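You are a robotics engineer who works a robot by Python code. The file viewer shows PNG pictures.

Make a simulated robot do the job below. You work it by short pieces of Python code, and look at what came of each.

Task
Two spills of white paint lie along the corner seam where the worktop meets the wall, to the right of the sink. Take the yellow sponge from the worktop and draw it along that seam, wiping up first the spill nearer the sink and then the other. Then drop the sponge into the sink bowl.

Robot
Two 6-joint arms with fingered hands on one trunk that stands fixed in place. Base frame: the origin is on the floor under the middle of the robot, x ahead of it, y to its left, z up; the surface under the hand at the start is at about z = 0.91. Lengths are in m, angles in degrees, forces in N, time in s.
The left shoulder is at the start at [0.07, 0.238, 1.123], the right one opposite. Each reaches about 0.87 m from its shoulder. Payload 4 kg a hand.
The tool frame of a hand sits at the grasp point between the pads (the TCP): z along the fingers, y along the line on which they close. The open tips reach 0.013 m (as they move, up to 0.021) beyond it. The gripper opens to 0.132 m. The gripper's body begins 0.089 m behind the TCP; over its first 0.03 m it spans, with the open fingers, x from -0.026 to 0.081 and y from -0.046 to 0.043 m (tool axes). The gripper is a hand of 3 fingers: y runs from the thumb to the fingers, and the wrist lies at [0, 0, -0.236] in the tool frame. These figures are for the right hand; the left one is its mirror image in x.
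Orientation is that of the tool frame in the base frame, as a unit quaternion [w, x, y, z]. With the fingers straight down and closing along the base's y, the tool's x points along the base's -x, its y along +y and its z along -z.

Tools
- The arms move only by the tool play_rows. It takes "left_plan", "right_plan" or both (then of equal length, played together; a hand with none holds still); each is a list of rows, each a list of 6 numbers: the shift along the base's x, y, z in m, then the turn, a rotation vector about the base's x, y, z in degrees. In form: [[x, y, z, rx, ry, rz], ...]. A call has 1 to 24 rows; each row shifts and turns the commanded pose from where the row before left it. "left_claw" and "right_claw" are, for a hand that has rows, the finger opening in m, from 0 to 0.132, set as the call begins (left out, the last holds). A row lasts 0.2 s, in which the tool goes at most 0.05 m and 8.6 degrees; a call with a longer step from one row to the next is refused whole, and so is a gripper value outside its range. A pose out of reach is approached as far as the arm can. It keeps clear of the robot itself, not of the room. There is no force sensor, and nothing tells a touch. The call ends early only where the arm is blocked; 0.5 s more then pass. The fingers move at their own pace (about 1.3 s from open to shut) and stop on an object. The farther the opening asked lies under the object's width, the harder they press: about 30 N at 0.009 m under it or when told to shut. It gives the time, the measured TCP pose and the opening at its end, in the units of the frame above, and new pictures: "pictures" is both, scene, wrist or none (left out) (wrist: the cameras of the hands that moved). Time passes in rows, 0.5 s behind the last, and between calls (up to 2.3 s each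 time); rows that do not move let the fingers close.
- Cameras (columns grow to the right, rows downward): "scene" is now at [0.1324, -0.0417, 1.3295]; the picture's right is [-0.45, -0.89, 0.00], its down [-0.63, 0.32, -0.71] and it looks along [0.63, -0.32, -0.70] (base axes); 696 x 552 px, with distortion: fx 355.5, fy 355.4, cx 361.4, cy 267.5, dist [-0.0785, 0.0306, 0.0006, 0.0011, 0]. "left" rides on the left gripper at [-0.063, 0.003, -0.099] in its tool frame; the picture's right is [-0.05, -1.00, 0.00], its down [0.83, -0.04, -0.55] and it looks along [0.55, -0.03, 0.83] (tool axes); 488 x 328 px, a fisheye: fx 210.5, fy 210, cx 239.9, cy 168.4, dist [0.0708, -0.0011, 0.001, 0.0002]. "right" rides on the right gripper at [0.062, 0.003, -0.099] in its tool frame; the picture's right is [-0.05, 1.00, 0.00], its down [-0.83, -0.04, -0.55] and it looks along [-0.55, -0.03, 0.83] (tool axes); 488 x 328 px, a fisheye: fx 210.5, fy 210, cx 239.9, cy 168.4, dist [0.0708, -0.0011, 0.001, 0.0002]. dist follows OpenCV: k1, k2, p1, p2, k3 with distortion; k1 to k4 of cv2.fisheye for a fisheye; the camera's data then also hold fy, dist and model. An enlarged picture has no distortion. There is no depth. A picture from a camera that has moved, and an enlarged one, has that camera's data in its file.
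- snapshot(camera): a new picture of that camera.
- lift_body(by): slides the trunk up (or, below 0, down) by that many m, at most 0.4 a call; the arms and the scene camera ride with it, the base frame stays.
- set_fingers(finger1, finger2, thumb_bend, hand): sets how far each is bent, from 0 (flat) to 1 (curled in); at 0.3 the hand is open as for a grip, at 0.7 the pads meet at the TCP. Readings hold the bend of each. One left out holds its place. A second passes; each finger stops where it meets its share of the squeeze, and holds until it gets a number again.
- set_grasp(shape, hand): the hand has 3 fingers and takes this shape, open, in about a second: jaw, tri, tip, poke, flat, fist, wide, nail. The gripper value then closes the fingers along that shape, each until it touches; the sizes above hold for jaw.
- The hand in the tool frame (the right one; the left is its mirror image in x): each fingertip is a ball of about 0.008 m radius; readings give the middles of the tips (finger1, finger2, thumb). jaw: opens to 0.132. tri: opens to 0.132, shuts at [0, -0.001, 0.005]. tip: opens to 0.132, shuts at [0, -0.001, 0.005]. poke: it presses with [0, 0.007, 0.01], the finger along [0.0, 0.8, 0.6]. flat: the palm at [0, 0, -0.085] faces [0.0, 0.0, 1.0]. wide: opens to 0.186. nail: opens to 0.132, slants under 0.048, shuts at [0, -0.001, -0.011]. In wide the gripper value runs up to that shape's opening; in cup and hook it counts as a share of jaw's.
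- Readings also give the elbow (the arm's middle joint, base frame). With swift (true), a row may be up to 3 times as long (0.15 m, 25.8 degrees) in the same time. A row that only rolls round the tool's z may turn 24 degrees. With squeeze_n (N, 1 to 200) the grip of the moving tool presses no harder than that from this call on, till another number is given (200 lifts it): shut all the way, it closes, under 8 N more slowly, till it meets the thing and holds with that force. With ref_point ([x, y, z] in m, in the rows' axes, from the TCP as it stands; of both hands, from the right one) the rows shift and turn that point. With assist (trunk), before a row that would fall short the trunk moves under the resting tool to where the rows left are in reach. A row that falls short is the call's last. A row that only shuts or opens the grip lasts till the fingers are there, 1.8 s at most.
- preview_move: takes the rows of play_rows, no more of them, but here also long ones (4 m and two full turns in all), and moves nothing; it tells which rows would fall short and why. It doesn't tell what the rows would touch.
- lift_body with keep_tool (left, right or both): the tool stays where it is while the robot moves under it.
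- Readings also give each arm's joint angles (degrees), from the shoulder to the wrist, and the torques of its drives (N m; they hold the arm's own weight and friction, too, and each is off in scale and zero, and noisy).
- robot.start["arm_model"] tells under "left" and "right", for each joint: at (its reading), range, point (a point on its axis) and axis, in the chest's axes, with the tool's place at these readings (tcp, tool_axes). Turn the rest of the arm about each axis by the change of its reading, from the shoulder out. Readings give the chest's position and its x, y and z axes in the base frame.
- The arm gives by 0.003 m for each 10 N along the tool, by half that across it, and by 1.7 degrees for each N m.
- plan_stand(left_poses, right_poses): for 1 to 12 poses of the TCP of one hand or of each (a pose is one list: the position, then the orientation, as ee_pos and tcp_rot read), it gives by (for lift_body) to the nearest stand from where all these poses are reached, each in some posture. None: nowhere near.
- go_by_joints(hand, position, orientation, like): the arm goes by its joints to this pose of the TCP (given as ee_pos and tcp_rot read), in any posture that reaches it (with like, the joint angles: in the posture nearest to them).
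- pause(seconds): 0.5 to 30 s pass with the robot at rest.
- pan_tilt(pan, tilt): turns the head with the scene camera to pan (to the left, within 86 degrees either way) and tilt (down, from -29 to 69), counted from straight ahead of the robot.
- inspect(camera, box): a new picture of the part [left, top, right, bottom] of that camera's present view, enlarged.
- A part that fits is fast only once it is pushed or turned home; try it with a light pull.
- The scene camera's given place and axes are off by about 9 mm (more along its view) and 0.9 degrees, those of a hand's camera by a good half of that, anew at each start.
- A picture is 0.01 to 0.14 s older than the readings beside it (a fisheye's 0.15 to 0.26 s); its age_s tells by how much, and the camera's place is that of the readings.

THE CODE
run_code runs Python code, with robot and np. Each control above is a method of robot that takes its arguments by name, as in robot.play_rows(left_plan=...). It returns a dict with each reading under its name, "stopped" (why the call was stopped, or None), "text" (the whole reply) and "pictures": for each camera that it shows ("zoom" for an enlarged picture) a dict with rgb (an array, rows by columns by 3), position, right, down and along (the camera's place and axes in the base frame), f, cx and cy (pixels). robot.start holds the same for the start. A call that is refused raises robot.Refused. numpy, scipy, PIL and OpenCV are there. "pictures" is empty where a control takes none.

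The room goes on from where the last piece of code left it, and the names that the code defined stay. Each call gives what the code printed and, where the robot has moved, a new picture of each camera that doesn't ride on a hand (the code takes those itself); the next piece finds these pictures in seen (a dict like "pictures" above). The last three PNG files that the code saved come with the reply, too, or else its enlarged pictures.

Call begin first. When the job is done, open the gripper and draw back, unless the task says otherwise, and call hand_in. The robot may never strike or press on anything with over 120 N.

Request:
begin()

```text
The code runs in /workdir/runs/start0.
clock: 0.0
left_ee_pos: [0.3122, 0.3261, 1.1094]
left_tcp_rot: [-0.001, 0.0, 1.0, 0.0]
left_finger_gap: 0.1319
left_shape: jaw
left_bend: [0.3, 0.3, 0.3]
left_fingertips: [[-0.0115, 0.0737, 0.0048], [0.0118, 0.0738, 0.0042], [-0.0002, -0.0751, 0.0037]]
left_joint angles: [19.2, 146.1, 0.0, 126.1, -32.5, 78.7, -70.4]
left_joint torques: [3.23, 6.26, -0.1, -5.32, -0.03, -0.07, -0.08]
left_elbow: [0.0066, 0.418, 1.3828]
right_ee_pos: [0.3676, -0.5045, 1.18]
right_tcp_rot: [0.0, -0.001, 1.0, 0.0]
right_finger_gap: 0.1317
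right_shape: jaw
right_bend: [0.3, 0.3, 0.3]
right_fingertips: [[0.0118, 0.0739, 0.0046], [-0.0122, 0.074, 0.0054], [-0.0003, -0.0746, 0.0045]]
right_joint angles: [10.6, 131.5, 0.0, 89.2, -48.6, 101.1, 89.4]
right_joint torques: [4.63, 12.83, -0.81, -3.85, -0.12, -0.23, -0.14]
right_elbow: [0.059, -0.4779, 1.3399]
trunk travel left (down, up): [-0.569, 0.371]
chest position: [0.0011, -0.0005, 1.1226]
chest axes: [[1.0, 0.0004, -0.0011], [-0.0004, 1.0, 0.0004], [0.0011, -0.0004, 1.0]]
head pan, tilt: [-27.0, 44.6]
at 0 s; pictures: scene
```

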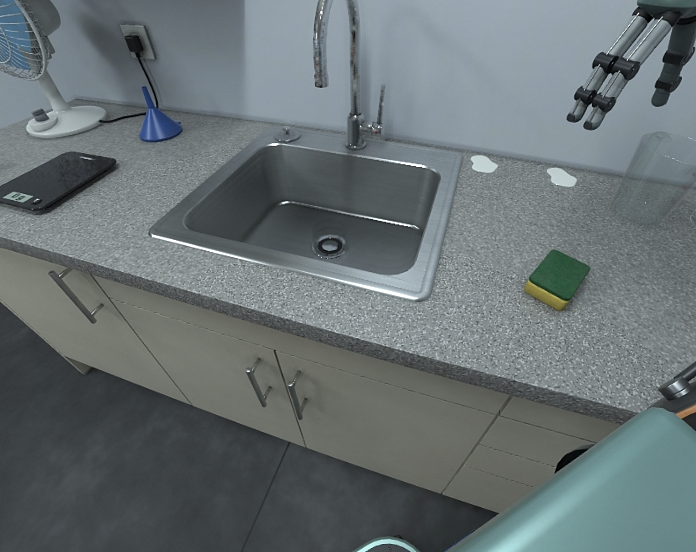

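```python
import json
print(robot.start.keys())
print(robot.start['arm_model'])
p=robot.start['pictures']['scene']
print({k:v for k,v in p.items() if k!='rgb'})
a=robot.inspect(camera='scene',box=[440,110,696,330])
print(a['text'])
b=robot.snapshot(camera='right')
print({k:v for k,v in b['pictures']['right'].items() if k!='rgb'})
from PIL import Image
Image.fromarray(a['pictures']['zoom']['rgb']).save('z1.png')
Image.fromarray(b['pictures']['right']['rgb']).resize((976,656),Image.LANCZOS).save('r1.png')
```

```text
dict_keys(['stopped', 'text', 'clock', 'left_ee_pos', 'left_tcp_rot', 'left_finger_gap', 'left_shape', 'left_bend', 'left_fingertips', 'left_joint angles', 'left_joint torques', 'left_elbow', 'right_ee_pos', 'right_tcp_rot', 'right_finger_gap', 'right_shape', 'right_bend', 'right_fingertips', 'right_joint angles', 'right_joint torques', 'right_elbow', 'trunk travel left (down, up)', 'chest position', 'chest axes', 'head pan, tilt', 'pictures', 'arm_model'])
{'left': {'at': [19.16, 146.05, 0.0, 126.11, -32.52, 78.67, -70.44], 'range': [[-66.0, 170.0], [-23.0, 147.0], [0.0, 0.0], [2.0, 144.0], [-164.0, 164.0], [-115.0, 115.0], [-172.0, 172.0]], 'point': [[0.0687, 0.1683, 0.0004], [0.0687, 0.2381, 0.0004], [0.0424, 0.2919, 0.0757], [0.0094, 0.4173, 0.2613], [0.1127, 0.3975, 0.2663], [0.3109, 0.3269, 0.2244], [0.3109, 0.3269, 0.1694]], 'axis': [[0.0, -1.0, 0.0004], [0.9442, 0.0001, 0.3293], [0.0, 0.0, 0.0], [0.1839, 0.8293, -0.5277], [-0.9238, 0.3292, 0.1954], [0.3355, 0.942, -0.0005], [-0.0009, 0.0009, 1.0]], 'slides': [False, False, False, False, False, False, False], 'tcp': [0.3111, 0.3267, -0.012], 'tool_axes': [[-1.0, 0.0007, -0.0009], [0.0007, 1.0, -0.0009], [0.0009, -0.0009, -1.0]]}, 'right': {'at': [10.65, 131.48, 0.0, 89.22, -48.64, 101.13, 89.37], 'range':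 [[-66.0, 170.0], [-23.0, 147.0], [0.0, 0.0], [2.0, 144.0], [-164.0, 164.0], [-115.0, 115.0], [-172.0, 172.0]], 'point': [[0.0687, -0.1674, 0.0006], [0.0687, -0.2372, 0.0006], [0.0569, -0.3092, 0.0632], [0.0587, -0.4773, 0.2149], [0.1536, -0.5007, 0.2539], [0.364, -0.5028, 0.2957], [0.3641, -0.5029, 0.2407]], 'axis': [[0.0, -1.0, 0.0004], [-0.9826, -0.0001, -0.1858], [0.0, 0.0, 0.0], [-0.1392, 0.6627, 0.7359], [0.9808, -0.0101, 0.1946], [0.0104, 0.9999, -0.0005], [0.0016, -0.0005, -1.0]], 'slides': [False, False, False, False, False, False, False], 'tcp': [0.3644, -0.5029, 0.0594], 'tool_axes': [[-1.0, -0.0006, -0.0016], [-0.0006, 1.0, -0.0005], [0.0016, -0.0005, -1.0]]}}
{'position': array([ 0.1324, -0.0417,  1.3295]), 'right': array([-4.534e-01, -8.913e-01,  1.000e-04]), 'down': array([-0.6265,  0.3186, -0.7114]), 'along': array([ 0.634 , -0.3226, -0.7028]), 'f': 355.5, 'cx': 361.4, 'cy': 267.5, 'fy': 355.4, 'dist': array([-0.0785,  0.0306,  0.0006,  0.0011,  0.    ]), 'model': 'radial', 'age_s': 0.048}
2.38 times; it has an f, cx and cy of its own
{'position': array([ 0.3047, -0.4996,  1.2793]), 'right': array([ 5.070e-02,  9.987e-01, -4.000e-04]), 'down': array([ 0.8304, -0.042 ,  0.5556]), 'along': array([ 0.5549, -0.0285, -0.8314]), 'f': 210.5, 'cx': 239.9, 'cy': 168.4, 'fy': 210.0, 'dist': array([ 0.0708, -0.0011,  0.001 ,  0.0002]), 'model': 'fisheye', 'age_s': 0.185}
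at 0 s; pictures: z1.png, r1.png
```

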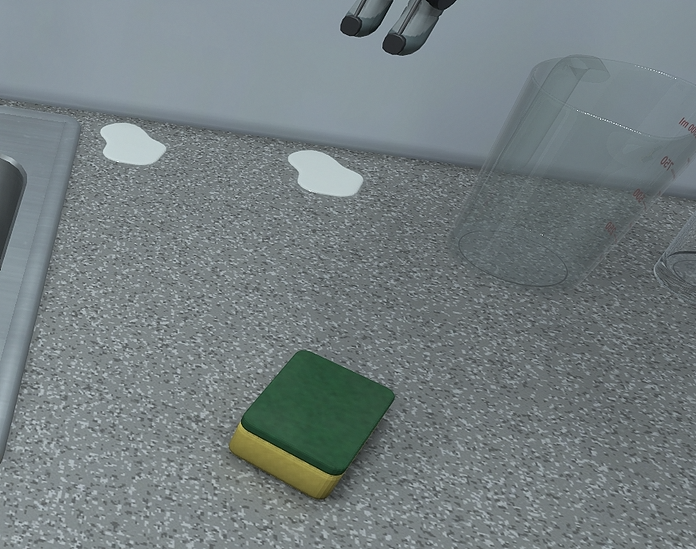

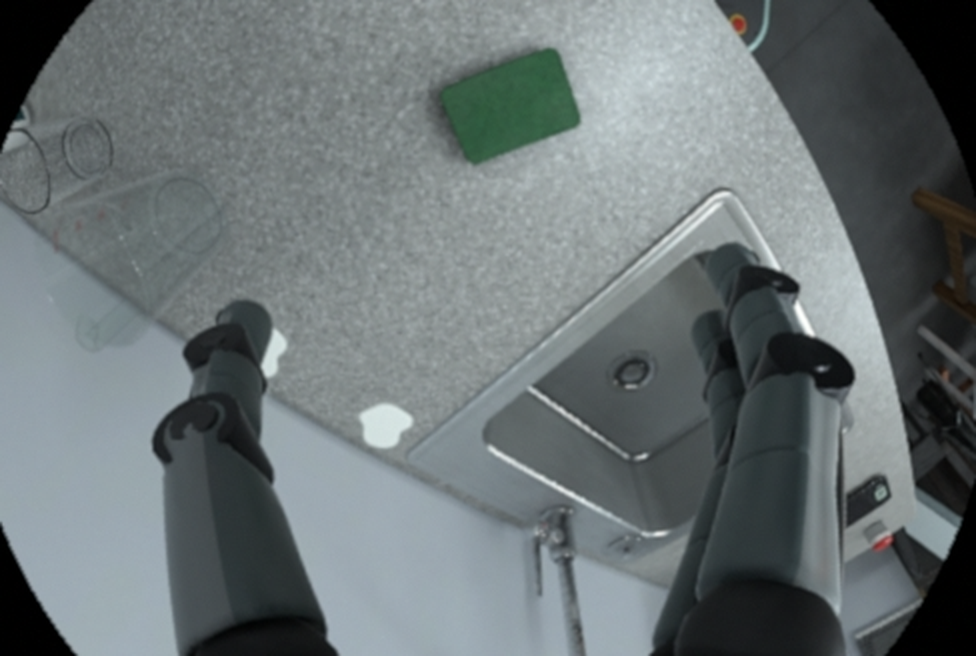

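```python
import cv2
from scipy.spatial.transform import Rotation as Rot
np.set_printoptions(precision=4,suppress=True)
def ray(p,u,v):
    K=np.array([[p['f'],0,p['cx']],[0,p.get('fy',p['f']),p['cy']],[0,0,1.]])
    pt=np.array([[[u,v]]],float)
    if p.get('model')=='fisheye':
        xy=cv2.fisheye.undistortPoints(pt,K,np.array(p['dist'],float))[0,0]
    elif p.get('dist') is not None:
        xy=cv2.undistortPoints(pt,K,np.array(p['dist'],float))[0,0]
    else: xy=cv2.undistortPoints(pt,K,np.zeros(5))[0,0]
    d=xy[0]*np.array(p['right'])+xy[1]*np.array(p['down'])+np.array(p['along'])
    return np.array(p['position']),d/np.linalg.norm(d)
def onz(p,u,v,z=0.91):
    o,d=ray(p,u,v); return o+d*(z-o[2])/d[2]
def proj(p,X):
    X=np.atleast_2d(X).astype(float)-p['position']
    c=np.stack([X@p['right'],X@p['down'],X@p['along']],1)
    K=np.array([[p['f'],0,p['cx']],[0,p.get('fy',p['f']),p['cy']],[0,0,1.]])
    if p.get('model')=='fisheye':
        return cv2.fisheye.projectPoints(c[None],np.zeros(3),np.zeros(3),K,np.array(p['dist'],float))[0].reshape(-1,2)
    d=p.get('dist'); d=np.zeros(5) if d is None else np.array(d,float)
    return cv2.projectPoints(c,np.zeros(3),np.zeros(3),K,d)[0].reshape(-1,2)
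def tri(*rs):
    A=np.zeros((3,3));b_=np.zeros(3)
    for o,d in rs:
        M=np.eye(3)-np.outer(d,d);A+=M;b_+=M@o
    X=np.linalg.solve(A,b_)
    return X,[round(float(np.linalg.norm(np.cross(X-o,d))),4) for o,d in rs]
S0=robot.start['pictures']['scene']; Z0=a['pictures']['zoom']; R0=b['pictures']['right']
print({k:v for k,v in Z0.items() if k!='rgb'},Z0['rgb'].shape)
for n,uv in dict(sp1=(132,144),sp2=(326,173),seamA=(100,113),seamB=(480,169),seamC=(660,196),jugbase=(512,258),sinkc=(78,120)).items():
    print(n,onz(Z0,*uv))
for n,uv in dict(sp1=(386,425),seamA=(400,462),seamB=(280,402),seamC=(100,285),jugbase=(187,213),sinkc=(410,457)).items():
    print('R',n,onz(R0,uv[0]/2,uv[1]/2))
print('sp1',tri(ray(Z0,132,144),ray(R0,193,212.5)))
for zz,rr in [((299,348),(472,165)),((398,391),(438,93)),((338,477),(556,45)),((237,426),(583,123))]:
    print(tri(ray(Z0,*zz),ray(R0,rr[0]/2,rr[1]/2)),onz(Z0,*zz,0.94),onz(R0,rr[0]/2,rr[1]/2,.94))
for n,uv in dict(seamL=(150,107),seamM=(280,124),frontL=(60,255),frontR=(600,400),s1=(150,234),s2=(425,299),s3=(462,152),s4=(268,127),tap=(356,146)).items():
    print(n,onz(S0,*uv))
print('drain',tri(ray(S0,329,245),ray(R0,316,185.5)))
```

```text
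{'position': array([ 0.1324, -0.0417,  1.3295]), 'right': array([-0.4534, -0.8913,  0.0001]), 'down': array([-0.6265,  0.3186, -0.7114]), 'along': array([ 0.634 , -0.3226, -0.7028]), 'f': 844.8, 'cx': -163.2, 'cy': 394.0, 'age_s': 0.048} (549, 696, 3)
sp1 [ 0.6957 -0.6624  0.91  ]
sp2 [ 0.5671 -0.7904  0.91  ]
seamA [ 0.7634 -0.6773  0.91  ]
seamB [ 0.5048 -0.9294  0.91  ]
seamC [ 0.3978 -1.0324  0.91  ]
jugbase [ 0.3981 -0.8164  0.91  ]
sinkc [ 0.7614 -0.6464  0.91  ]
R sp1 [ 0.6794 -0.6375  0.91  ]
R seamA [ 0.7528 -0.6323  0.91  ]
R seamB [ 0.6382 -0.771   0.91  ]
R seamC [ 0.451  -0.9747  0.91  ]
R jugbase [ 0.3856 -0.8002  0.91  ]
R sinkc [ 0.7422 -0.6165  0.91  ]
sp1 (array([ 0.6633, -0.63  ,  0.9303]), [0.0032, 0.0032])
(array([ 0.3668, -0.508 ,  0.9556]), [0.0021, 0.0021]) [ 0.3788 -0.5272  0.94  ] [ 0.3677 -0.5091  0.94  ]
(array([ 0.3102, -0.5295,  0.9567]), [0.0006, 0.0006]) [ 0.3188 -0.5511  0.94  ] [ 0.31   -0.5313  0.94  ]
(array([ 0.2796, -0.4439,  0.9511]), [0.0015, 0.0015]) [ 0.2854 -0.4551  0.94  ] [ 0.2772 -0.4426  0.94  ]
(array([ 0.3368, -0.4233,  0.9498]), [0.0014, 0.0014]) [ 0.3435 -0.4328  0.94  ] [ 0.3364 -0.4216  0.94  ]
seamL [1.5085 0.0486 0.91  ]
seamM [ 1.1514 -0.2927  0.91  ]
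frontL [0.79   0.2421 0.91  ]
frontR [ 0.1654 -0.3933  0.91  ]
s1 [0.7759 0.0851 0.91  ]
s2 [ 0.4046 -0.2904  0.91  ]
s3 [ 0.7689 -0.6536  0.91  ]
s4 [ 1.1475 -0.2555  0.91  ]
tap [ 0.9189 -0.4259  0.91  ]
drain (array([ 0.7418, -0.2683,  0.7587]), [0.0078, 0.0078])
at 0 s; pictures: none, as the robot has not moved
```

```python
def Rq(q): return Rot.from_quat([q[1],q[2],q[3],q[0]])
def qR(R):
    q=R.as_quat(); return [float(q[3]),float(q[0]),float(q[1]),float(q[2])]
def ori(yaw,tilt):
    h=np.array([np.cos(np.radians(yaw)),np.sin(np.radians(yaw)),0]);t=np.radians(tilt);ez=np.array([0,0,1.])
    z=np.sin(t)*h-np.cos(t)*ez; x=np.cos(t)*h+np.sin(t)*ez; y=np.cross(z,x)
    return Rot.from_matrix(np.stack([x,y,z],1))
r=robot.pan_tilt(pan=-52,tilt=33)
S1=r['pictures']['scene']; last=r
for t in (20,25,30,35,40,45):
    poses=[[0.323,-0.476,0.935]+qR(ori(-70.6,t)),[0.70,-0.62,0.935]+qR(ori(-45.5,t)),[0.54,-0.80,0.935]+qR(ori(-45.5,t)),[0.68,-0.30,1.0]+qR(ori(-20,t))]
    try:
        print(t,robot.plan_stand(right_poses=poses)['text'])
    except Exception as e: print(t,e)
```

```text
20 by: None
25 by: None
30 by: None
35 by: None
40 by: None
45 by: None
at 1 s; pictures: scene
```

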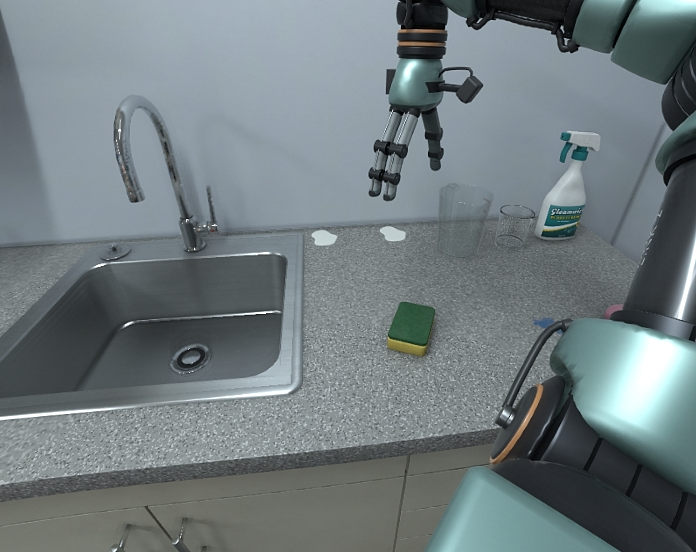

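```python
from scipy.optimize import least_squares
AM=robot.start['arm_model']['right']
at=np.array(AM['at']);rng=np.array(AM['range']);PT=np.array(AM['point']);AX=np.array(AM['axis'])
T0=np.array(AM['tcp']);R0m=np.array(AM['tool_axes']).T
def fk(q,chest=np.array([0.0011,-0.0005,1.1226]),pts=False):
    R=np.eye(3);t=np.zeros(3);P=[]
    for i in range(7):
        P.append(R@PT[i]+t+chest)
        if i==2: continue
        Ri=Rot.from_rotvec(AX[i]/np.linalg.norm(AX[i])*np.radians(q[i]-at[i])).as_matrix()
        t=R@(PT[i]-Ri@PT[i])+t; R=R@Ri
    if pts: return R@T0+t+chest,R@R0m,np.array(P)
    return R@T0+t+chest,R@R0m
idx=[0,1,3,4,5,6]
def ik(p,Rt,cz=1.1226,q0=None):
    q0=at if q0 is None else np.array(q0)
    ch=np.array([0.0011,-0.0005,cz])
    def f(x):
        q=np.zeros(7);q[idx]=x
        pp,RR=fk(q,ch)
        return np.r_[pp-p,0.2*Rot.from_matrix(RR@Rt.as_matrix().T).as_rotvec()]
    s=least_squares(f,np.clip(q0[idx],rng[idx,0]+.01,rng[idx,1]-.01),bounds=(rng[idx,0],rng[idx,1]),x_scale=50)
    q=np.zeros(7);q[idx]=s.x
    return q,np.linalg.norm(s.fun),fk(q,ch,True)[2]
print(np.linalg.norm(PT[3]-PT[1]),np.linalg.norm(PT[5]-PT[3]))
for cz in (1.05,1.1226,1.2,1.3):
  for t in (30,40,50,60):
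    out=[]
    for p_,y in [([0.323,-0.476,0.935],-70.6),([0.70,-0.62,0.935],-45.5),([0.54,-0.80,0.935],-45.5)]:
        q,e,P=ik(np.array(p_),ori(y,t),cz,q0=[10,120,0,80,-40,70,-45])
        out.append(f"{e:.3f} {np.round(q[idx]).astype(int)}")
    print(cz,t,out)
```

```text
0.32198214236196393 0.3168390443111455
1.05 30 ['0.026 [ 17  97 139 -99 115  23]', '0.019 [-55 147  44 -29  46 -64]', '0.000 [-47 126  37 -37  53 -84]']
1.05 40 ['0.020 [  13   99  144 -107  115   27]', '0.009 [-50 147  57 -50  34 -45]', '0.000 [-30 118  58 -68  40 -64]']
1.05 50 ['0.030 [   5  113  144 -108  105   34]', '0.003 [-48 147  67 -81  28 -15]', '0.000 [ -17  107   70 -102   38  -44]']
1.05 60 ['0.042 [ -13  146  144 -104   84   55]', '0.000 [ -48  147   75 -115   30   18]', '0.004 [   1   90   78 -133   45  -38]']
1.1226 30 ['0.033 [   2   90  141 -114  113   28]', '0.015 [-62 147  45 -28  40 -62]', '0.000 [-53 124  42 -35  43 -83]']
1.1226 40 ['0.025 [  -2   90  144 -123  115   30]', '0.007 [-58 147  58 -53  28 -39]', '0.000 [-39 116  60 -69  31 -60]']
1.1226 50 ['0.032 [ -18  120  144 -118   94   50]', '0.003 [-56 147  67 -93  24   0]', '0.000 [ -29  107   70 -108   28  -32]']
1.1226 60 ['0.036 [ -34  147  144 -117   85   75]', '0.002 [ -57  147   74 -128   29   34]', '0.000 [ -20   96   77 -141   32  -15]']
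1.2 30 ['0.028 [ -16   90  140 -128  102   33]', '0.024 [-66 147  53 -37  28 -51]', '0.001 [-66 125  41 -24  35 -87]']
1.2 40 ['0.015 [ -22   90  144 -139  105   37]', '0.012 [-66 147  58 -60  20 -29]', '0.000 [-55 119  57 -58  19 -61]']
1.2 50 ['0.015 [ -41  127  144 -134   88   70]', '0.010 [ -66  147   65 -109   19   19]', '0.000 [  13   66   67 -142   49  -57]']
1.2 60 ['0.009 [ -54  147  144 -133   89   93]', '0.013 [ -66  147   72 -141   28   51]', '0.000 [   2   69   72 -154   37  -38]']
1.3 30 ['0.007 [ -37   90  135 -143   84   39]', '0.074 [-66 143  67 -63  14 -27]', '0.000 [  51   50   22 -151   55  -90]']
1.3 40 ['0.005 [ -33   68  137 -164   98   24]', '0.069 [ -66  143   71 -104   13   14]', '0.000 [  28   54   45 -144   49  -75]']
1.3 50 ['0.003 [ -66  143  136 -143   79   95]', '0.071 [ -66  143   74 -136   18   44]', '0.000 [  16   55   55 -149   38  -62]']
1.3 60 ['0.029 [ -66  145  136 -141   82   96]', '0.053 [  31   35   55 -164   37  -65]', '0.001 [   9   55   58 -164   28  -44]']
at 1 s; pictures: none, as the robot has not moved
```

```python
import time
rs=np.random.RandomState(0)
def ikall(p,Rt,cz,n=10):
    sols=[]
    for k in range(n):
        q0=rng[:,0]+rs.rand(7)*(rng[:,1]-rng[:,0])
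        q,e,P=ik(np.array(p),Rt,cz,q0)
        if e<0.001 and not any(np.abs(q-s[0]).max()<3 for s in sols): sols.append((q,P[3]))
    return sols
t0=time.time()
for cz in (1.12,1.25,1.38):
  for t in (20,35,50):
    print('cz',cz,'tilt',t)
    for nm,p_,y in [('grasp',[0.323,-0.476,0.935],-70.6),('sp1',[0.69,-0.64,0.935],-45.5),('sp2',[0.54,-0.80,0.935],-45.5)]:
        print('   ',nm,[(list(np.round(q[idx]).astype(int).tolist()),np.round(e,2).tolist()) for q,e in ikall(p_,ori(y,t),cz,8)])
print(time.time()-t0)
```

```text
cz 1.12 tilt 20
    grasp []
    sp1 []
    sp2 []
cz 1.12 tilt 35
    grasp []
    sp1 [([-62, 147, 47, 143, -37, 125], [0.32, -0.41, 1.22]), ([64, 33, 47, 3, -81, 110], [0.32, -0.41, 1.03])]
    sp2 [([47, 60, 52, 33, -77, 100], [0.21, -0.51, 1.03]), ([47, 60, 52, -147, 77, -80], [0.21, -0.51, 1.03]), ([-45, 120, 52, 129, -36, 108], [0.21, -0.51, 1.21])]
cz 1.12 tilt 50
    grasp []
    sp1 []
    sp2 [([-29, 107, 71, 72, -29, 147], [0.14, -0.54, 1.19]), ([17, 73, 71, 44, -57, 122], [0.13, -0.54, 1.04])]
cz 1.25 tilt 20
    grasp []
    sp1 []
    sp2 []
cz 1.25 tilt 35
    grasp []
    sp1 [([55, 31, 39, 4, -65, 113], [0.31, -0.41, 1.12])]
    sp2 [([36, 56, 45, 36, -61, 101], [0.2, -0.5, 1.12])]
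cz 1.25 tilt 50
    grasp [([-54, 131, 142, -143, 86, 81], [0.26, -0.48, 1.35])]
    sp1 [([39, 32, 57, -1, -57, 124], [0.27, -0.41, 1.06])]
    sp2 [([14, 61, 62, 34, -44, 121], [0.14, -0.52, 1.11]), ([14, 61, 62, -146, 44, -59], [0.14, -0.52, 1.11]), ([-65, 119, 62, 31, -9, -146], [0.22, -0.52, 1.29])]
cz 1.38 tilt 20
    grasp [([-33, 68, 123, -146, 79, 17], [0.03, -0.53, 1.26]), ([-57, 112, 123, -138, 50, 55], [0.19, -0.53, 1.42]), ([-33, 68, 123, 34, -79, -163], [0.03, -0.53, 1.26])]
    sp1 []
    sp2 []
cz 1.38 tilt 35
    grasp []
    sp1 []
    sp2 []
cz 1.38 tilt 50
    grasp []
    sp1 [([48, 26, 21, 164, 29, -46], [0.3, -0.38, 1.21]), ([47, 26, 22, -15, -29, 133], [0.3, -0.38, 1.21])]
    sp2 [([26, 46, 34, -150, 25, -74], [0.19, -0.47, 1.19]), ([26, 46, 34, 30, -25, 106], [0.19, -0.47, 1.19])]
21.78963565826416
at 1 s; pictures: none, as the robot has not moved
```

```python
def save(p,name,sc=1):
    im=Image.fromarray(p['rgb'])
    if sc!=1: im=im.resize((int(im.width*sc),int(im.height*sc)),Image.LANCZOS)
    im.save(name)
def zoom(cam,box,name=None):
    p=robot.inspect(camera=cam,box=[int(x) for x in box])['pictures']['zoom']
    if name: save(p,name)
    return p
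Z1a=zoom('scene',[290,170,520,280],'a.png')
Z1b=zoom('scene',[360,280,476,372],'b.png')
r=robot.lift_body(by=0.2); last=r
print(r['text'])
S2=robot.snapshot(camera='scene')['pictures']['scene']
R2=robot.snapshot(camera='right')['pictures']['right']; save(R2,'c.png',2)
```

```text
clock: 4.2
left_ee_pos: [0.3143, 0.3255, 1.3086]
left_tcp_rot: [-0.002, 0.0, 1.0, 0.0]
left_finger_gap: 0.1319
left_shape: jaw
left_bend: [0.3, 0.3, 0.3]
left_fingertips: [[-0.0115, 0.0737, 0.0048], [0.0118, 0.0738, 0.0042], [-0.0002, -0.0751, 0.0037]]
left_joint angles: [19.1, 146.4, 0.0, 126.1, -32.3, 78.6, -70.6]
left_joint torques: [3.69, 6.79, -0.03, -5.55, 0.05, 0.03, -0.13]
left_elbow: [0.0094, 0.4166, 1.5861]
right_ee_pos: [0.3671, -0.5052, 1.38]
right_tcp_rot: [0.0, -0.001, 1.0, 0.0]
right_finger_gap: 0.1317
right_shape: jaw
right_bend: [0.3, 0.3, 0.3]
right_fingertips: [[0.0118, 0.0739, 0.0046], [-0.0122, 0.074, 0.0054], [-0.0003, -0.0746, 0.0045]]
right_joint angles: [10.6, 131.5, 0.0, 89.2, -48.6, 101.2, 89.3]
right_joint torques: [4.3, 13.41, -0.84, -4.03, -0.04, -0.16, -0.21]
right_elbow: [0.058, -0.4803, 1.5357]
trunk travel left (down, up): [-0.769, 0.171]
chest position: [0.0018, -0.0014, 1.323]
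chest axes: [[1.0, 0.0, -0.0013], [0.0, 1.0, 0.0005], [0.0013, -0.0005, 1.0]]
head pan, tilt: [-52.0, 32.9]
at 4 s; pictures: scene, a.png, b.png, c.png
```

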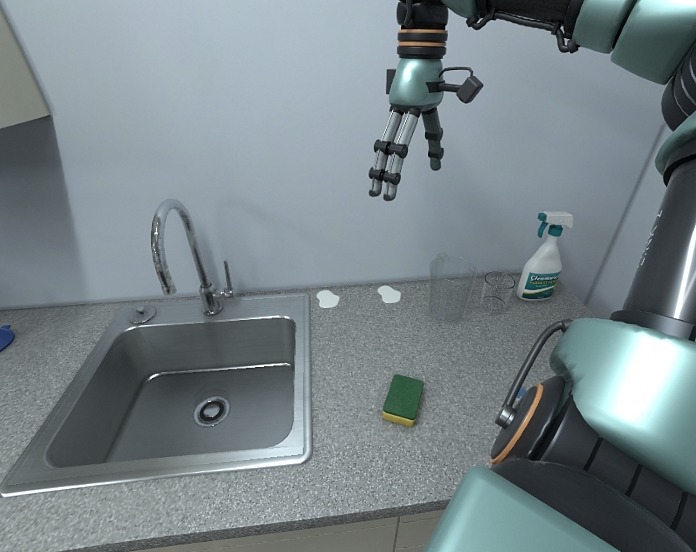

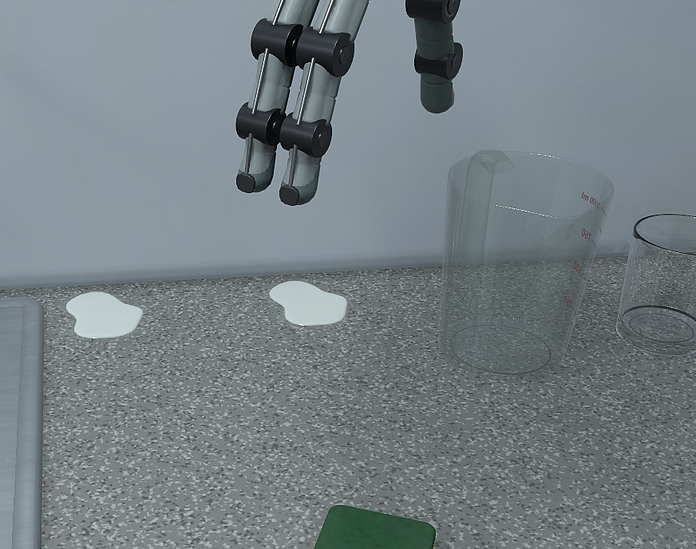

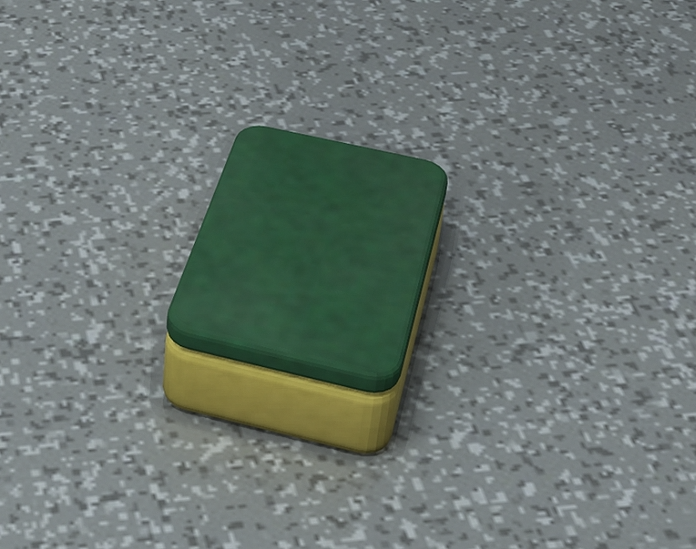

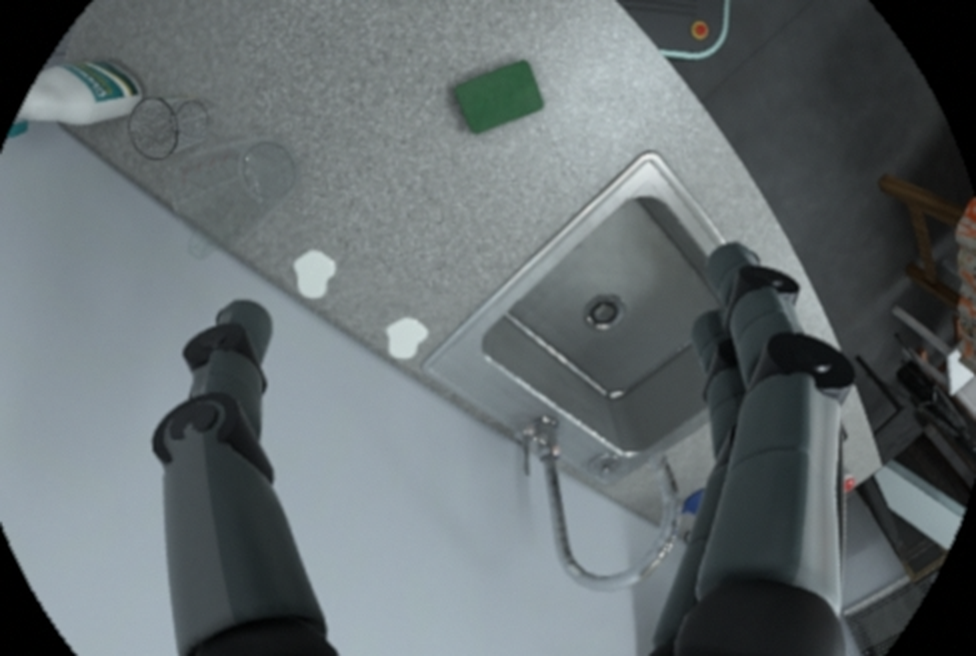

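```python
def pose(r=None):
    r=r or last
    return np.array(r['right_ee_pos']),Rq(r['right_tcp_rot'])
def rows_to(p,R,p0,R0_,step=0.04,ang=7):
    dp=np.array(p)-p0; rv=(R*R0_.inv()).as_rotvec(degrees=True)
    n=int(max(1,np.ceil(np.linalg.norm(dp)/step),np.ceil(np.linalg.norm(rv)/ang)))
    return [list(map(float,np.r_[dp/n,rv/n]))]*n
def brief(r):
    print('t',r['clock'],'stop',r['stopped'],'pos',r['right_ee_pos'],'rot',r['right_tcp_rot'],'gap',r['right_finger_gap'],'\n q',r['right_joint angles'],'tq',r['right_joint torques'],'elbow',r['right_elbow'],'cz',r['chest position'][2])
def move(p,R=None,step=0.04,ang=7,**kw):
    global last
    p0,R0_=pose(); R=R0_ if R is None else R
    rows=rows_to(p,R,p0,R0_,step,ang)
    for i in range(0,len(rows),24):
        last=robot.play_rows(right_plan=rows[i:i+24],**kw)
        if last['stopped']: break
    brief(last); return last
def wpic(name=None,sc=2):
    p=robot.snapshot(camera='right')['pictures']['right']
    if name: save(p,name,sc)
    return p
Z2a=zoom('scene',[290,235,520,345])
Z2b=zoom('scene',[345,355,461,447])
p0,Rv=pose()
print(robot.preview_move(right_plan=rows_to([0.52,-0.60,1.12],Rv,p0,Rv))['text'])
move([0.52,-0.60,1.12],Rv)
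R3=wpic('a.png'); st3=last
S3=robot.snapshot(camera='scene')['pictures']['scene']
```

```text
every row is in reach
right fingertips at the last pose, as now bent (base frame): [[0.506, -0.524, 1.117], [0.53, -0.524, 1.117], [0.519, -0.673, 1.118]]
t 6.9 stop None pos [0.5203, -0.5967, 1.122] rot [0.0, -0.001, 1.0, 0.0] gap 0.1317 
 q [-43.4, 133.0, 0.0, 62.9, -35.2, 67.2, 68.8] tq [12.33, 10.61, -0.81, -4.58, -0.21, -0.18, -0.1] elbow [0.2432, -0.4746, 1.4625] cz 1.3214
at 7 s; pictures: scene, a.png
```

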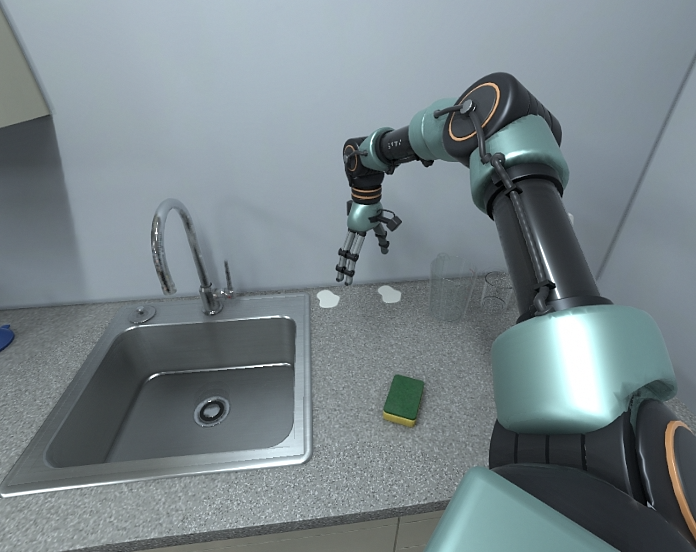

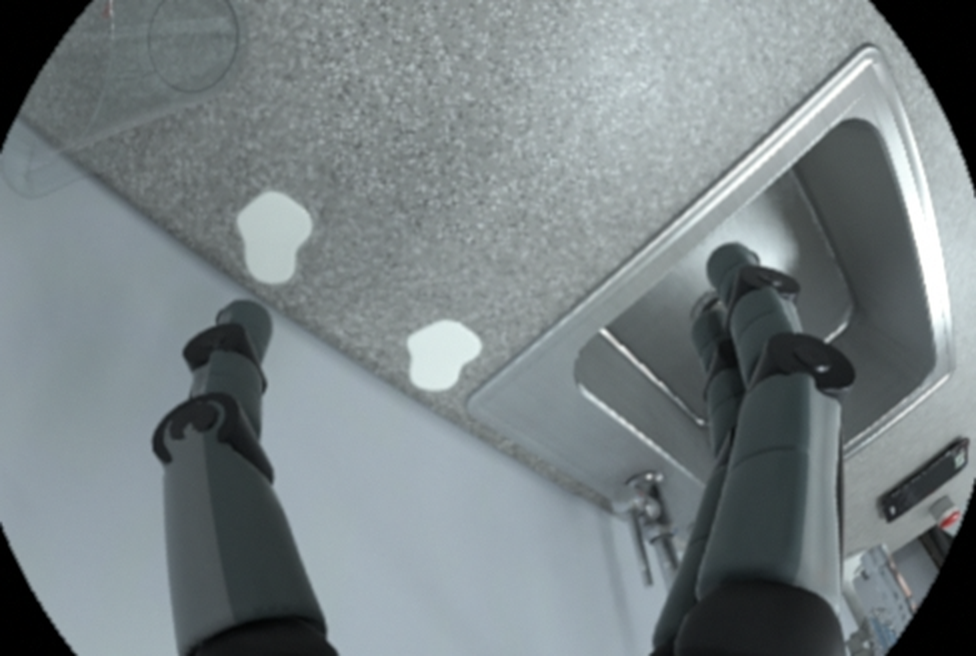

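```python
Ra=Rot.from_euler('z',-50,degrees=True)*Rv
p0,Rn=pose()
print(robot.preview_move(right_plan=rows_to([0.52,-0.64,1.12],Ra,p0,Rn))['text'])
move([0.52,-0.64,1.12],Ra)
R4=wpic('a.png'); st4=last
Rb=ori(-45,20)
p0,Rn=pose()
Rm=Rot.from_euler('z',45,degrees=True)*Rv
move([0.53,-0.62,1.14],Rm,ang=8)
R5=wpic('b.png'); st5=last
p0,Rn=pose()
print(robot.preview_move(right_plan=rows_to([0.56,-0.64,1.12],Rb,p0,Rn))['text'])
```

```text
every row is in reach
right fingertips at the last pose, as now bent (base frame): [[0.567, -0.584, 1.114], [0.583, -0.603, 1.114], [0.461, -0.689, 1.115]]
t 8.9 stop None pos [0.519, -0.642, 1.1185] rot [0.001, 0.423, 0.906, -0.001] gap 0.1317 
 q [-51.4, 132.6, 0.0, 49.8, -29.0, 70.8, 109.9] tq [12.74, 10.59, -0.86, -4.89, -0.2, -0.34, -0.17] elbow [0.2587, -0.472, 1.432] cz 1.3221
t 11.7 stop None pos [0.53, -0.6191, 1.1408] rot [-0.003, -0.387, 0.922, 0.003] gap 0.1317 
 q [-49.3, 135.2, 0.0, 51.2, -28.9, 72.9, 17.0] tq [12.1, 10.7, -0.92, -5.46, -0.08, -0.23, -0.12] elbow [0.2631, -0.4619, 1.4474] cz 1.3221
every row is in reach
right fingertips at the last pose, as now bent (base frame): [[0.515, -0.702, 1.119], [0.5, -0.686, 1.11], [0.613, -0.589, 1.117]]
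at 12 s; pictures: scene, a.png, b.png
```

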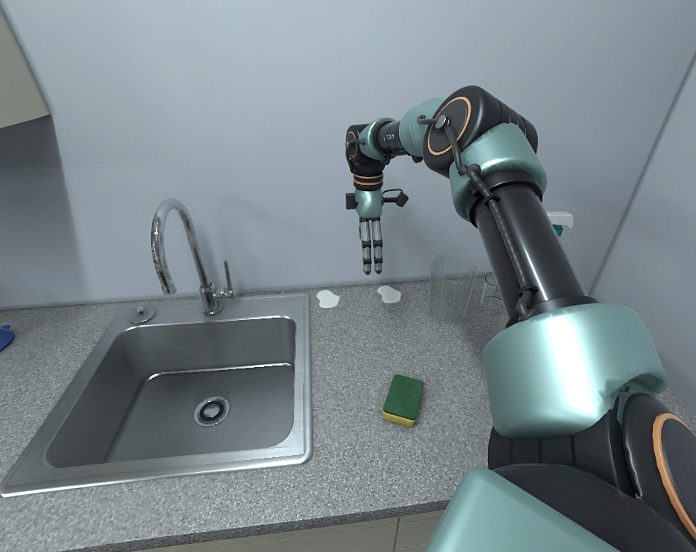

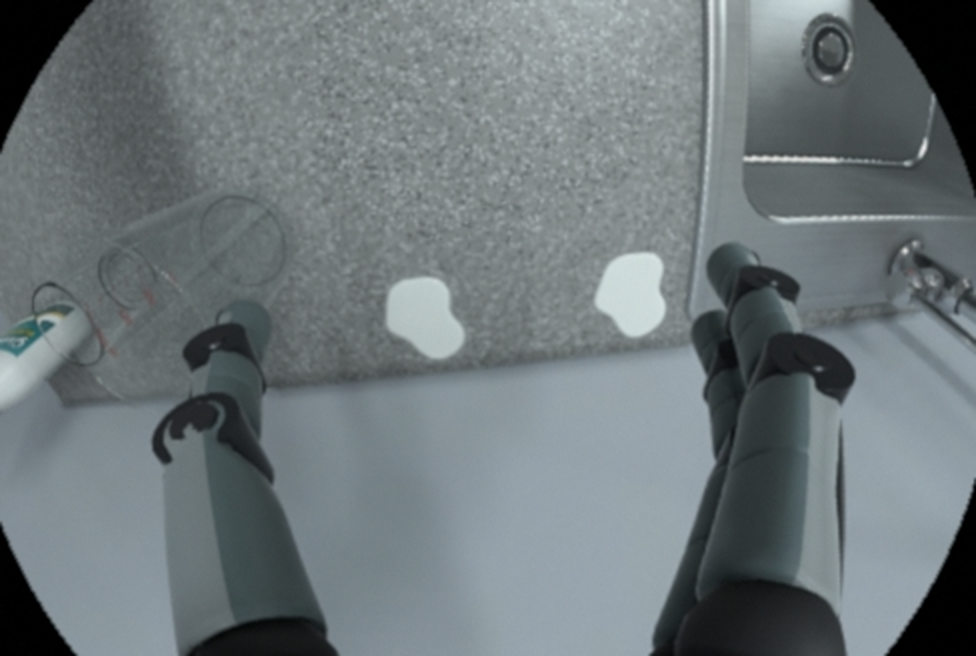

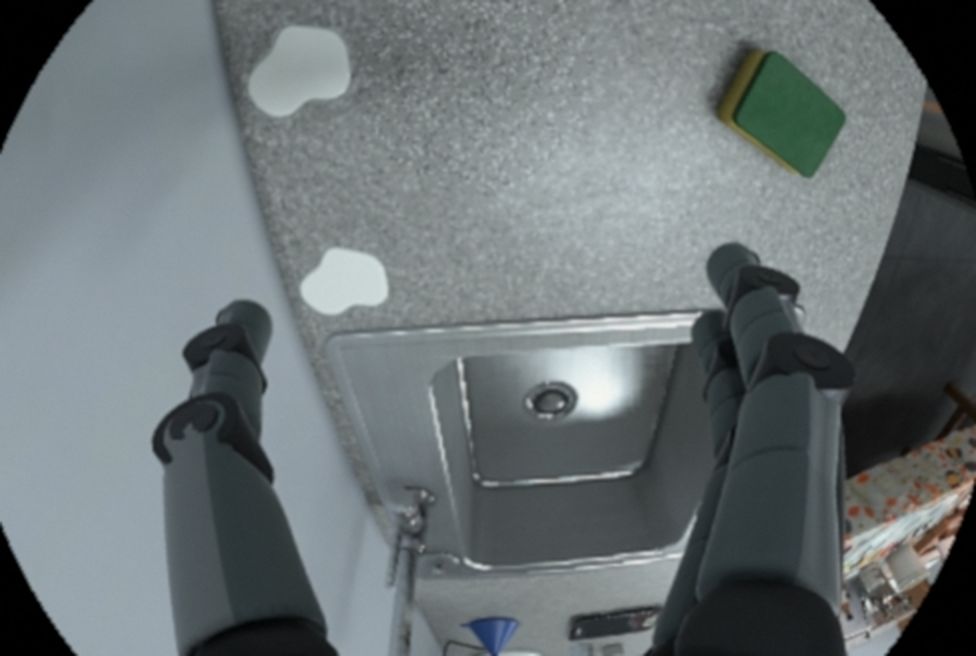

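```python
move([0.56,-0.64,1.12],Rb,ang=8)
R6=wpic('a.png'); st6=last
from scipy import ndimage as ndi
def blob(p,uv,kind):
    im=p['rgb'].astype(float)
    u,v=int(round(uv[0])),int(round(uv[1]))
    if kind=='w':
        g=ndi.gaussian_filter(im.mean(2),0.8)
        c=g[v-1:v+2,u-1:u+2].mean()
        w=max(20,int(p['f']*0.13))
        bg=np.percentile(g[max(0,v-w):v+w,max(0,u-w):u+w],30)
        m=g>(c+bg)/2
        m=ndi.binary_opening(m,iterations=2)
    else:
        m=(im[...,1]>im[...,0]*1.3)&(im[...,1]>im[...,2]*1.15)
        m=ndi.binary_fill_holes(ndi.binary_opening(m))
    L,n=ndi.label(m); return L==L[v,u]
def cen(p,X,kind):
    uv=proj(p,X)[0]; m=blob(p,uv,kind)
    cs=cv2.findContours(m.astype(np.uint8),cv2.RETR_EXTERNAL,cv2.CHAIN_APPROX_NONE)[0][0][:,0]
    W=np.array([onz(p,*c,X[2]) for c in cs])
    M=cv2.moments((W[:,:2]*1000).astype(np.float32)); c=np.array([M['m10']/M['m00']/1000,M['m01']/M['m00']/1000,X[2]])
    return proj(p,c)[0],c,M['m00']/100,W
P0={'sp1':np.array([0.685,-0.645,0.91]),'sp2':np.array([0.56,-0.775,0.91]),'sg':np.array([0.324,-0.478,0.947])}
views={'R0':(R0,['sp1','sg']),'R2':(R2,['sp1','sp2','sg']),'R3':(R3,['sp1','sp2']),'R4':(R4,['sp1','sp2']),'R5':(R5,['sp1','sp2','sg']),'R6':(R6,['sp1','sp2','sg']),
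 'Z0':(Z0,['sp1','sp2','sg']),'Z1a':(Z1a,['sp1','sp2']),'Z1b':(Z1b,['sg']),'Z2a':(Z2a,['sp1','sp2']),'Z2b':(Z2b,['sg'])}
obs=[]
for k,(p,ns) in views.items():
    for nme in ns:
        try:
            uv,c,A,W=cen(p,P0[nme],'g' if nme=='sg' else 'w'); print(k,nme,uv,c,round(A,1)); obs.append((k,nme,uv,A))
        except Exception as e: print(k,nme,'fail',e)
```

```text
t 14.7 stop None pos [0.5614, -0.6387, 1.1199] rot [0.062, 0.91, -0.378, 0.159] gap 0.1317 
 q [-39.6, 130.1, 0.0, 70.9, -53.4, 46.8, -53.9] tq [10.97, 11.88, -0.88, -4.88, -0.2, -0.59, -0.16] elbow [0.2248, -0.4835, 1.4597] cz 1.3221
R0 sp1 [191.6956 212.5343] [ 0.6794 -0.6409  0.91  ] 36.6
R0 sg [254.8514  52.7225] [ 0.322  -0.4785  0.947 ] 55.1
R2 sp1 [202.4533 168.4974] [ 0.6769 -0.6421  0.91  ] 34.8
R2 sp2 [156.5438 136.4702] [ 0.5514 -0.7701  0.91  ] 37.2
R2 sg [248.9731  48.1893] [ 0.3199 -0.4798  0.947 ] 53.6
R3 sp1 [219.9225 177.6075] [ 0.6814 -0.6395  0.91  ] 37.3
R3 sp2 [135.842  118.4342] [ 0.5554 -0.768   0.91  ] 39.0
R4 sp1 [316.5224 147.1386] [ 0.6829 -0.6418  0.91  ] 37.4
R4 sp2 [212.0808 158.8001] [ 0.5548 -0.7684  0.91  ] 38.6
R5 sp1 [171.6674 141.1999] [ 0.6821 -0.6421  0.91  ] 37.4
R5 sp2 [149.0442  35.6703] [ 0.5594 -0.7722  0.91  ] 39.3
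R5 sg [396.1187  57.8871] [ 0.3243 -0.4907  0.947 ] 55.5
R6 sp1 [182.9334  76.7121] [ 0.6921 -0.6433  0.91  ] 38.1
R6 sp2 [301.0363  69.6752] [ 0.5652 -0.7727  0.91  ] 38.1
R6 sg [278.2025 284.1609] [ 0.3382 -0.4887  0.947 ] 54.3
Z0 sp1 [129.7931 143.5894] [ 0.6973 -0.6609  0.91  ] 39.3
Z0 sp2 [323.3761 173.0031] [ 0.5682 -0.7881  0.91  ] 39.3
Z0 sg [318.1234 407.8405] [ 0.3281 -0.4835  0.947 ] 62.3
Z1a sp1 [102.1782 314.4621] [ 0.6947 -0.6643  0.91  ] 40.1
Z1a sp2 [307.7556 302.7025] [ 0.5655 -0.7937  0.91  ] 40.2
Z1b sg [311.7224 248.2199] [ 0.3224 -0.487   0.947 ] 63.7
Z2a sp1 [113.0603 299.7744] [ 0.6926 -0.6612  0.91  ] 39.2
Z2a sp2 [297.1035 285.7062] [ 0.5645 -0.7901  0.91  ] 39.3
Z2b sg [350.3184 238.753 ] [ 0.3244 -0.4888  0.947 ] 62.3
at 15 s; pictures: scene, a.png
```

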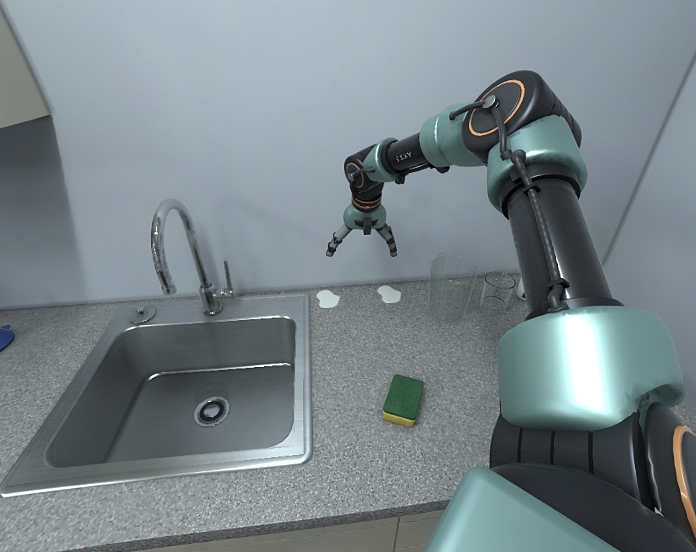

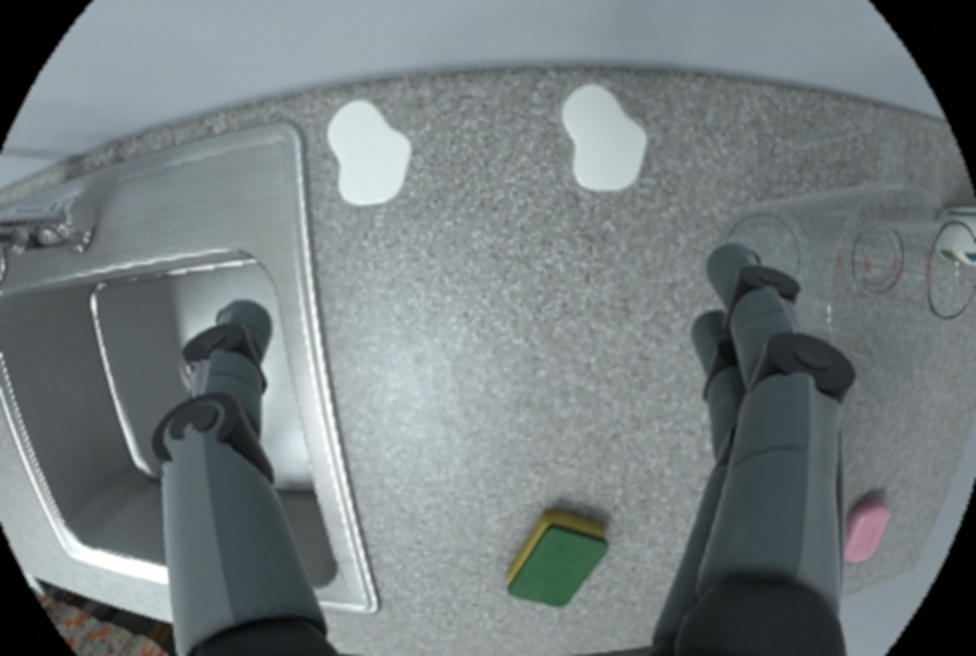

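```python
def corr(p,e):
    B=np.stack([p['right'],p['down'],p['along']],1)
    U,_,Vt=np.linalg.svd(B);B=U@Vt
    q=dict(p); q['position']=np.array(p['position'])+B@e[:3]
    B2=B@Rot.from_rotvec(e[3:]).as_matrix()
    q['right'],q['down'],q['along']=B2.T
    return q
def res(x):
    er,es=x[:6],x[6:12]
    P={'sp1':np.r_[x[12:14],x[16]],'sp2':np.r_[x[14:16],x[16]],'sg':x[17:20]}
    out=[]
    for k,nme,uv,A in obs:
        p=corr(views[k][0],er if k[0]=='R' else es)
        w=1/0.7 if k[0]=='R' else 355/p['f']/0.7
        if nme=='sg' and k[0]=='Z': w*=0.3
        out+=list((proj(p,P[nme])[0]-uv)*w)
    out+=list(er[:3]/0.004)+list(er[3:]/0.007)+list(es[:3]/0.008)+list(es[3:]/0.013)
    return np.array(out)
x0=np.r_[np.zeros(12),0.685,-0.645,0.56,-0.775,0.91,0.324,-0.478,0.947]
s=least_squares(res,x0,x_scale=0.01)
print(s.x,s.cost); print(np.sqrt(np.diag(np.linalg.inv(s.jac.T@s.jac)))); print(s.fun)
ER,ES=s.x[:6],s.x[6:12]
```

```text
[ 0.0022  0.0037 -0.0042 -0.0082 -0.0035  0.0034 -0.0053  0.0042 -0.0083
 -0.0028 -0.003  -0.0018  0.6861 -0.6414  0.5592 -0.7694  0.9153  0.3244
 -0.4785  0.9433] 26.907897201564985
[0.0013 0.0017 0.0025 0.0033 0.0034 0.0039 0.0047 0.0052 0.0029 0.0055
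 0.0051 0.0032 0.0015 0.0008 0.001  0.0014 0.004  0.0011 0.001  0.0033]
[ 0.5483 -0.0601 -2.1025 -1.6677  0.9842  0.6973  1.0599  0.946  -0.245
 -0.6657 -1.6257  0.0314 -1.1493  0.8619  1.332  -2.2418  1.8075 -0.5233
 -2.0305 -0.1325  0.3151 -1.0248 -0.7893  3.4834  1.0777  0.293   0.6922
  0.5895  0.4583  0.305  -0.2788  0.1795  0.4464 -0.1603  0.1855  0.3542
 -0.3647  0.0553 -0.2861 -0.0074 -0.1754 -0.1449  0.0583 -0.0602  0.2411
 -0.0005  0.0342 -0.0024  0.5435  0.9366 -1.0543 -1.1655 -0.4937  0.4905
 -0.6582  0.5244 -1.0366 -0.2177 -0.2332 -0.1349]
at 15 s; pictures: none, as the robot has not moved
```

```python
from PIL import ImageDraw
ZT=0.914
def frame(yaw):
    y=np.radians(yaw); return np.array([np.cos(y),np.sin(y),0]),np.array([np.sin(y),-np.cos(y),0])
WY=-45.0
N,Sv=frame(WY)
def W(s_,n_,z): return s_*Sv+n_*N+np.array([0,0,z])
def sn(p): return np.array([p@Sv,p@N,p[2]])
def top(p,s0=-0.15,s1=0.38,n0=0.76,n1=1.04,z=ZT,res_=0.0005,grid=0.05):
    ss,nn=np.meshgrid(np.arange(s0,s1,res_),np.arange(n1,n0,-res_))
    X=ss[...,None]*Sv+nn[...,None]*N+np.array([0,0,z])
    uv=proj(p,X.reshape(-1,3)).reshape(ss.shape+(2,)).astype(np.float32)
    im=Image.fromarray(cv2.remap(p['rgb'],uv[...,0],uv[...,1],cv2.INTER_CUBIC))
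    d=ImageDraw.Draw(im)
    for s_ in np.arange(np.ceil(s0/grid)*grid,s1,grid):
        for n_ in np.arange(np.ceil(n0/grid)*grid,n1,grid):
            x,y=(s_-s0)/res_,(n1-n_)/res_
            d.line([x-4,y,x+4,y],fill=(255,0,0));d.line([x,y-4,x,y+4],fill=(255,0,0))
        d.text(((s_-s0)/res_+2,2),f'{s_:.2f}',fill=(255,0,0))
    for n_ in np.arange(np.ceil(n0/grid)*grid,n1,grid): d.text((2,(n1-n_)/res_+2),f'{n_:.2f}',fill=(255,0,0))
    return im
top(corr(R6,ER)).save('a.png'); top(corr(R4,ER)).save('b.png'); top(corr(Z2a,ES)).save('c.png')
for k in ['R3','R4','R5','R6','Z1a','Z2a']:
    p=corr(views[k][0],ER if k[0]=='R' else ES)
    for nme in ('sp1','sp2'):
        Wp=cen(p,np.r_[P0[nme][:2],ZT],'w')[3]; Q=np.array([sn(w) for w in Wp])
        print(k,nme,Q.min(0)[:2],Q.max(0)[:2])
for k in ['R0','R2','R5','R6','Z1b','Z2b']:
    p=corr(views[k][0],ER if k[0]=='R' else ES)
    Wp=cen(p,np.array([0.3244,-0.4785,0.944]),'g')[3]
    print(k,cv2.minAreaRect((Wp[:,:2]*1000).astype(np.float32)))
```

```text
R3 sp1 [-0.0647  0.8982] [0.0001 0.9822]
R3 sp2 [0.1166 0.8981] [0.183  0.9831]
R4 sp1 [-0.0611  0.9027] [0.0025 0.9854]
R4 sp2 [0.1198 0.9006] [0.1858 0.9843]
R5 sp1 [-0.0628  0.8967] [0.0012 0.9804]
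R5 sp2 [0.1149 0.9008] [0.1833 0.9846]
R6 sp1 [-0.0638  0.8996] [0.0005 0.9825]
R6 sp2 [0.1178 0.901 ] [0.1823 0.983 ]
Z1a sp1 [-0.062   0.9009] [0.0035 0.985 ]
Z1a sp2 [0.1184 0.9016] [0.1843 0.9857]
Z2a sp1 [-0.0623  0.9003] [0.0023 0.984 ]
Z2a sp2 [0.1174 0.9015] [0.1828 0.9849]
R0 ((326.28240966796875, -476.4464416503906), (64.46183776855469, 95.06031799316406), 19.01648712158203)
R2 ((325.5535888671875, -478.0841979980469), (63.48008728027344, 94.26568603515625), 18.947193145751953)
R5 ((321.7574462890625, -481.3207702636719), (64.01414489746094, 96.44121551513672), 20.089921951293945)
R6 ((325.6277160644531, -478.75537109375), (64.67839050292969, 96.94392395019531), 19.17422103881836)
Z1b ((323.00616455078125, -477.459716796875), (65.15916442871094, 101.0191421508789), 19.531267166137695)
Z2b ((324.24505615234375, -477.92254638671875), (65.09296417236328, 98.59513092041016), 19.486194610595703)
at 15 s; pictures: a.png, b.png, c.png
```

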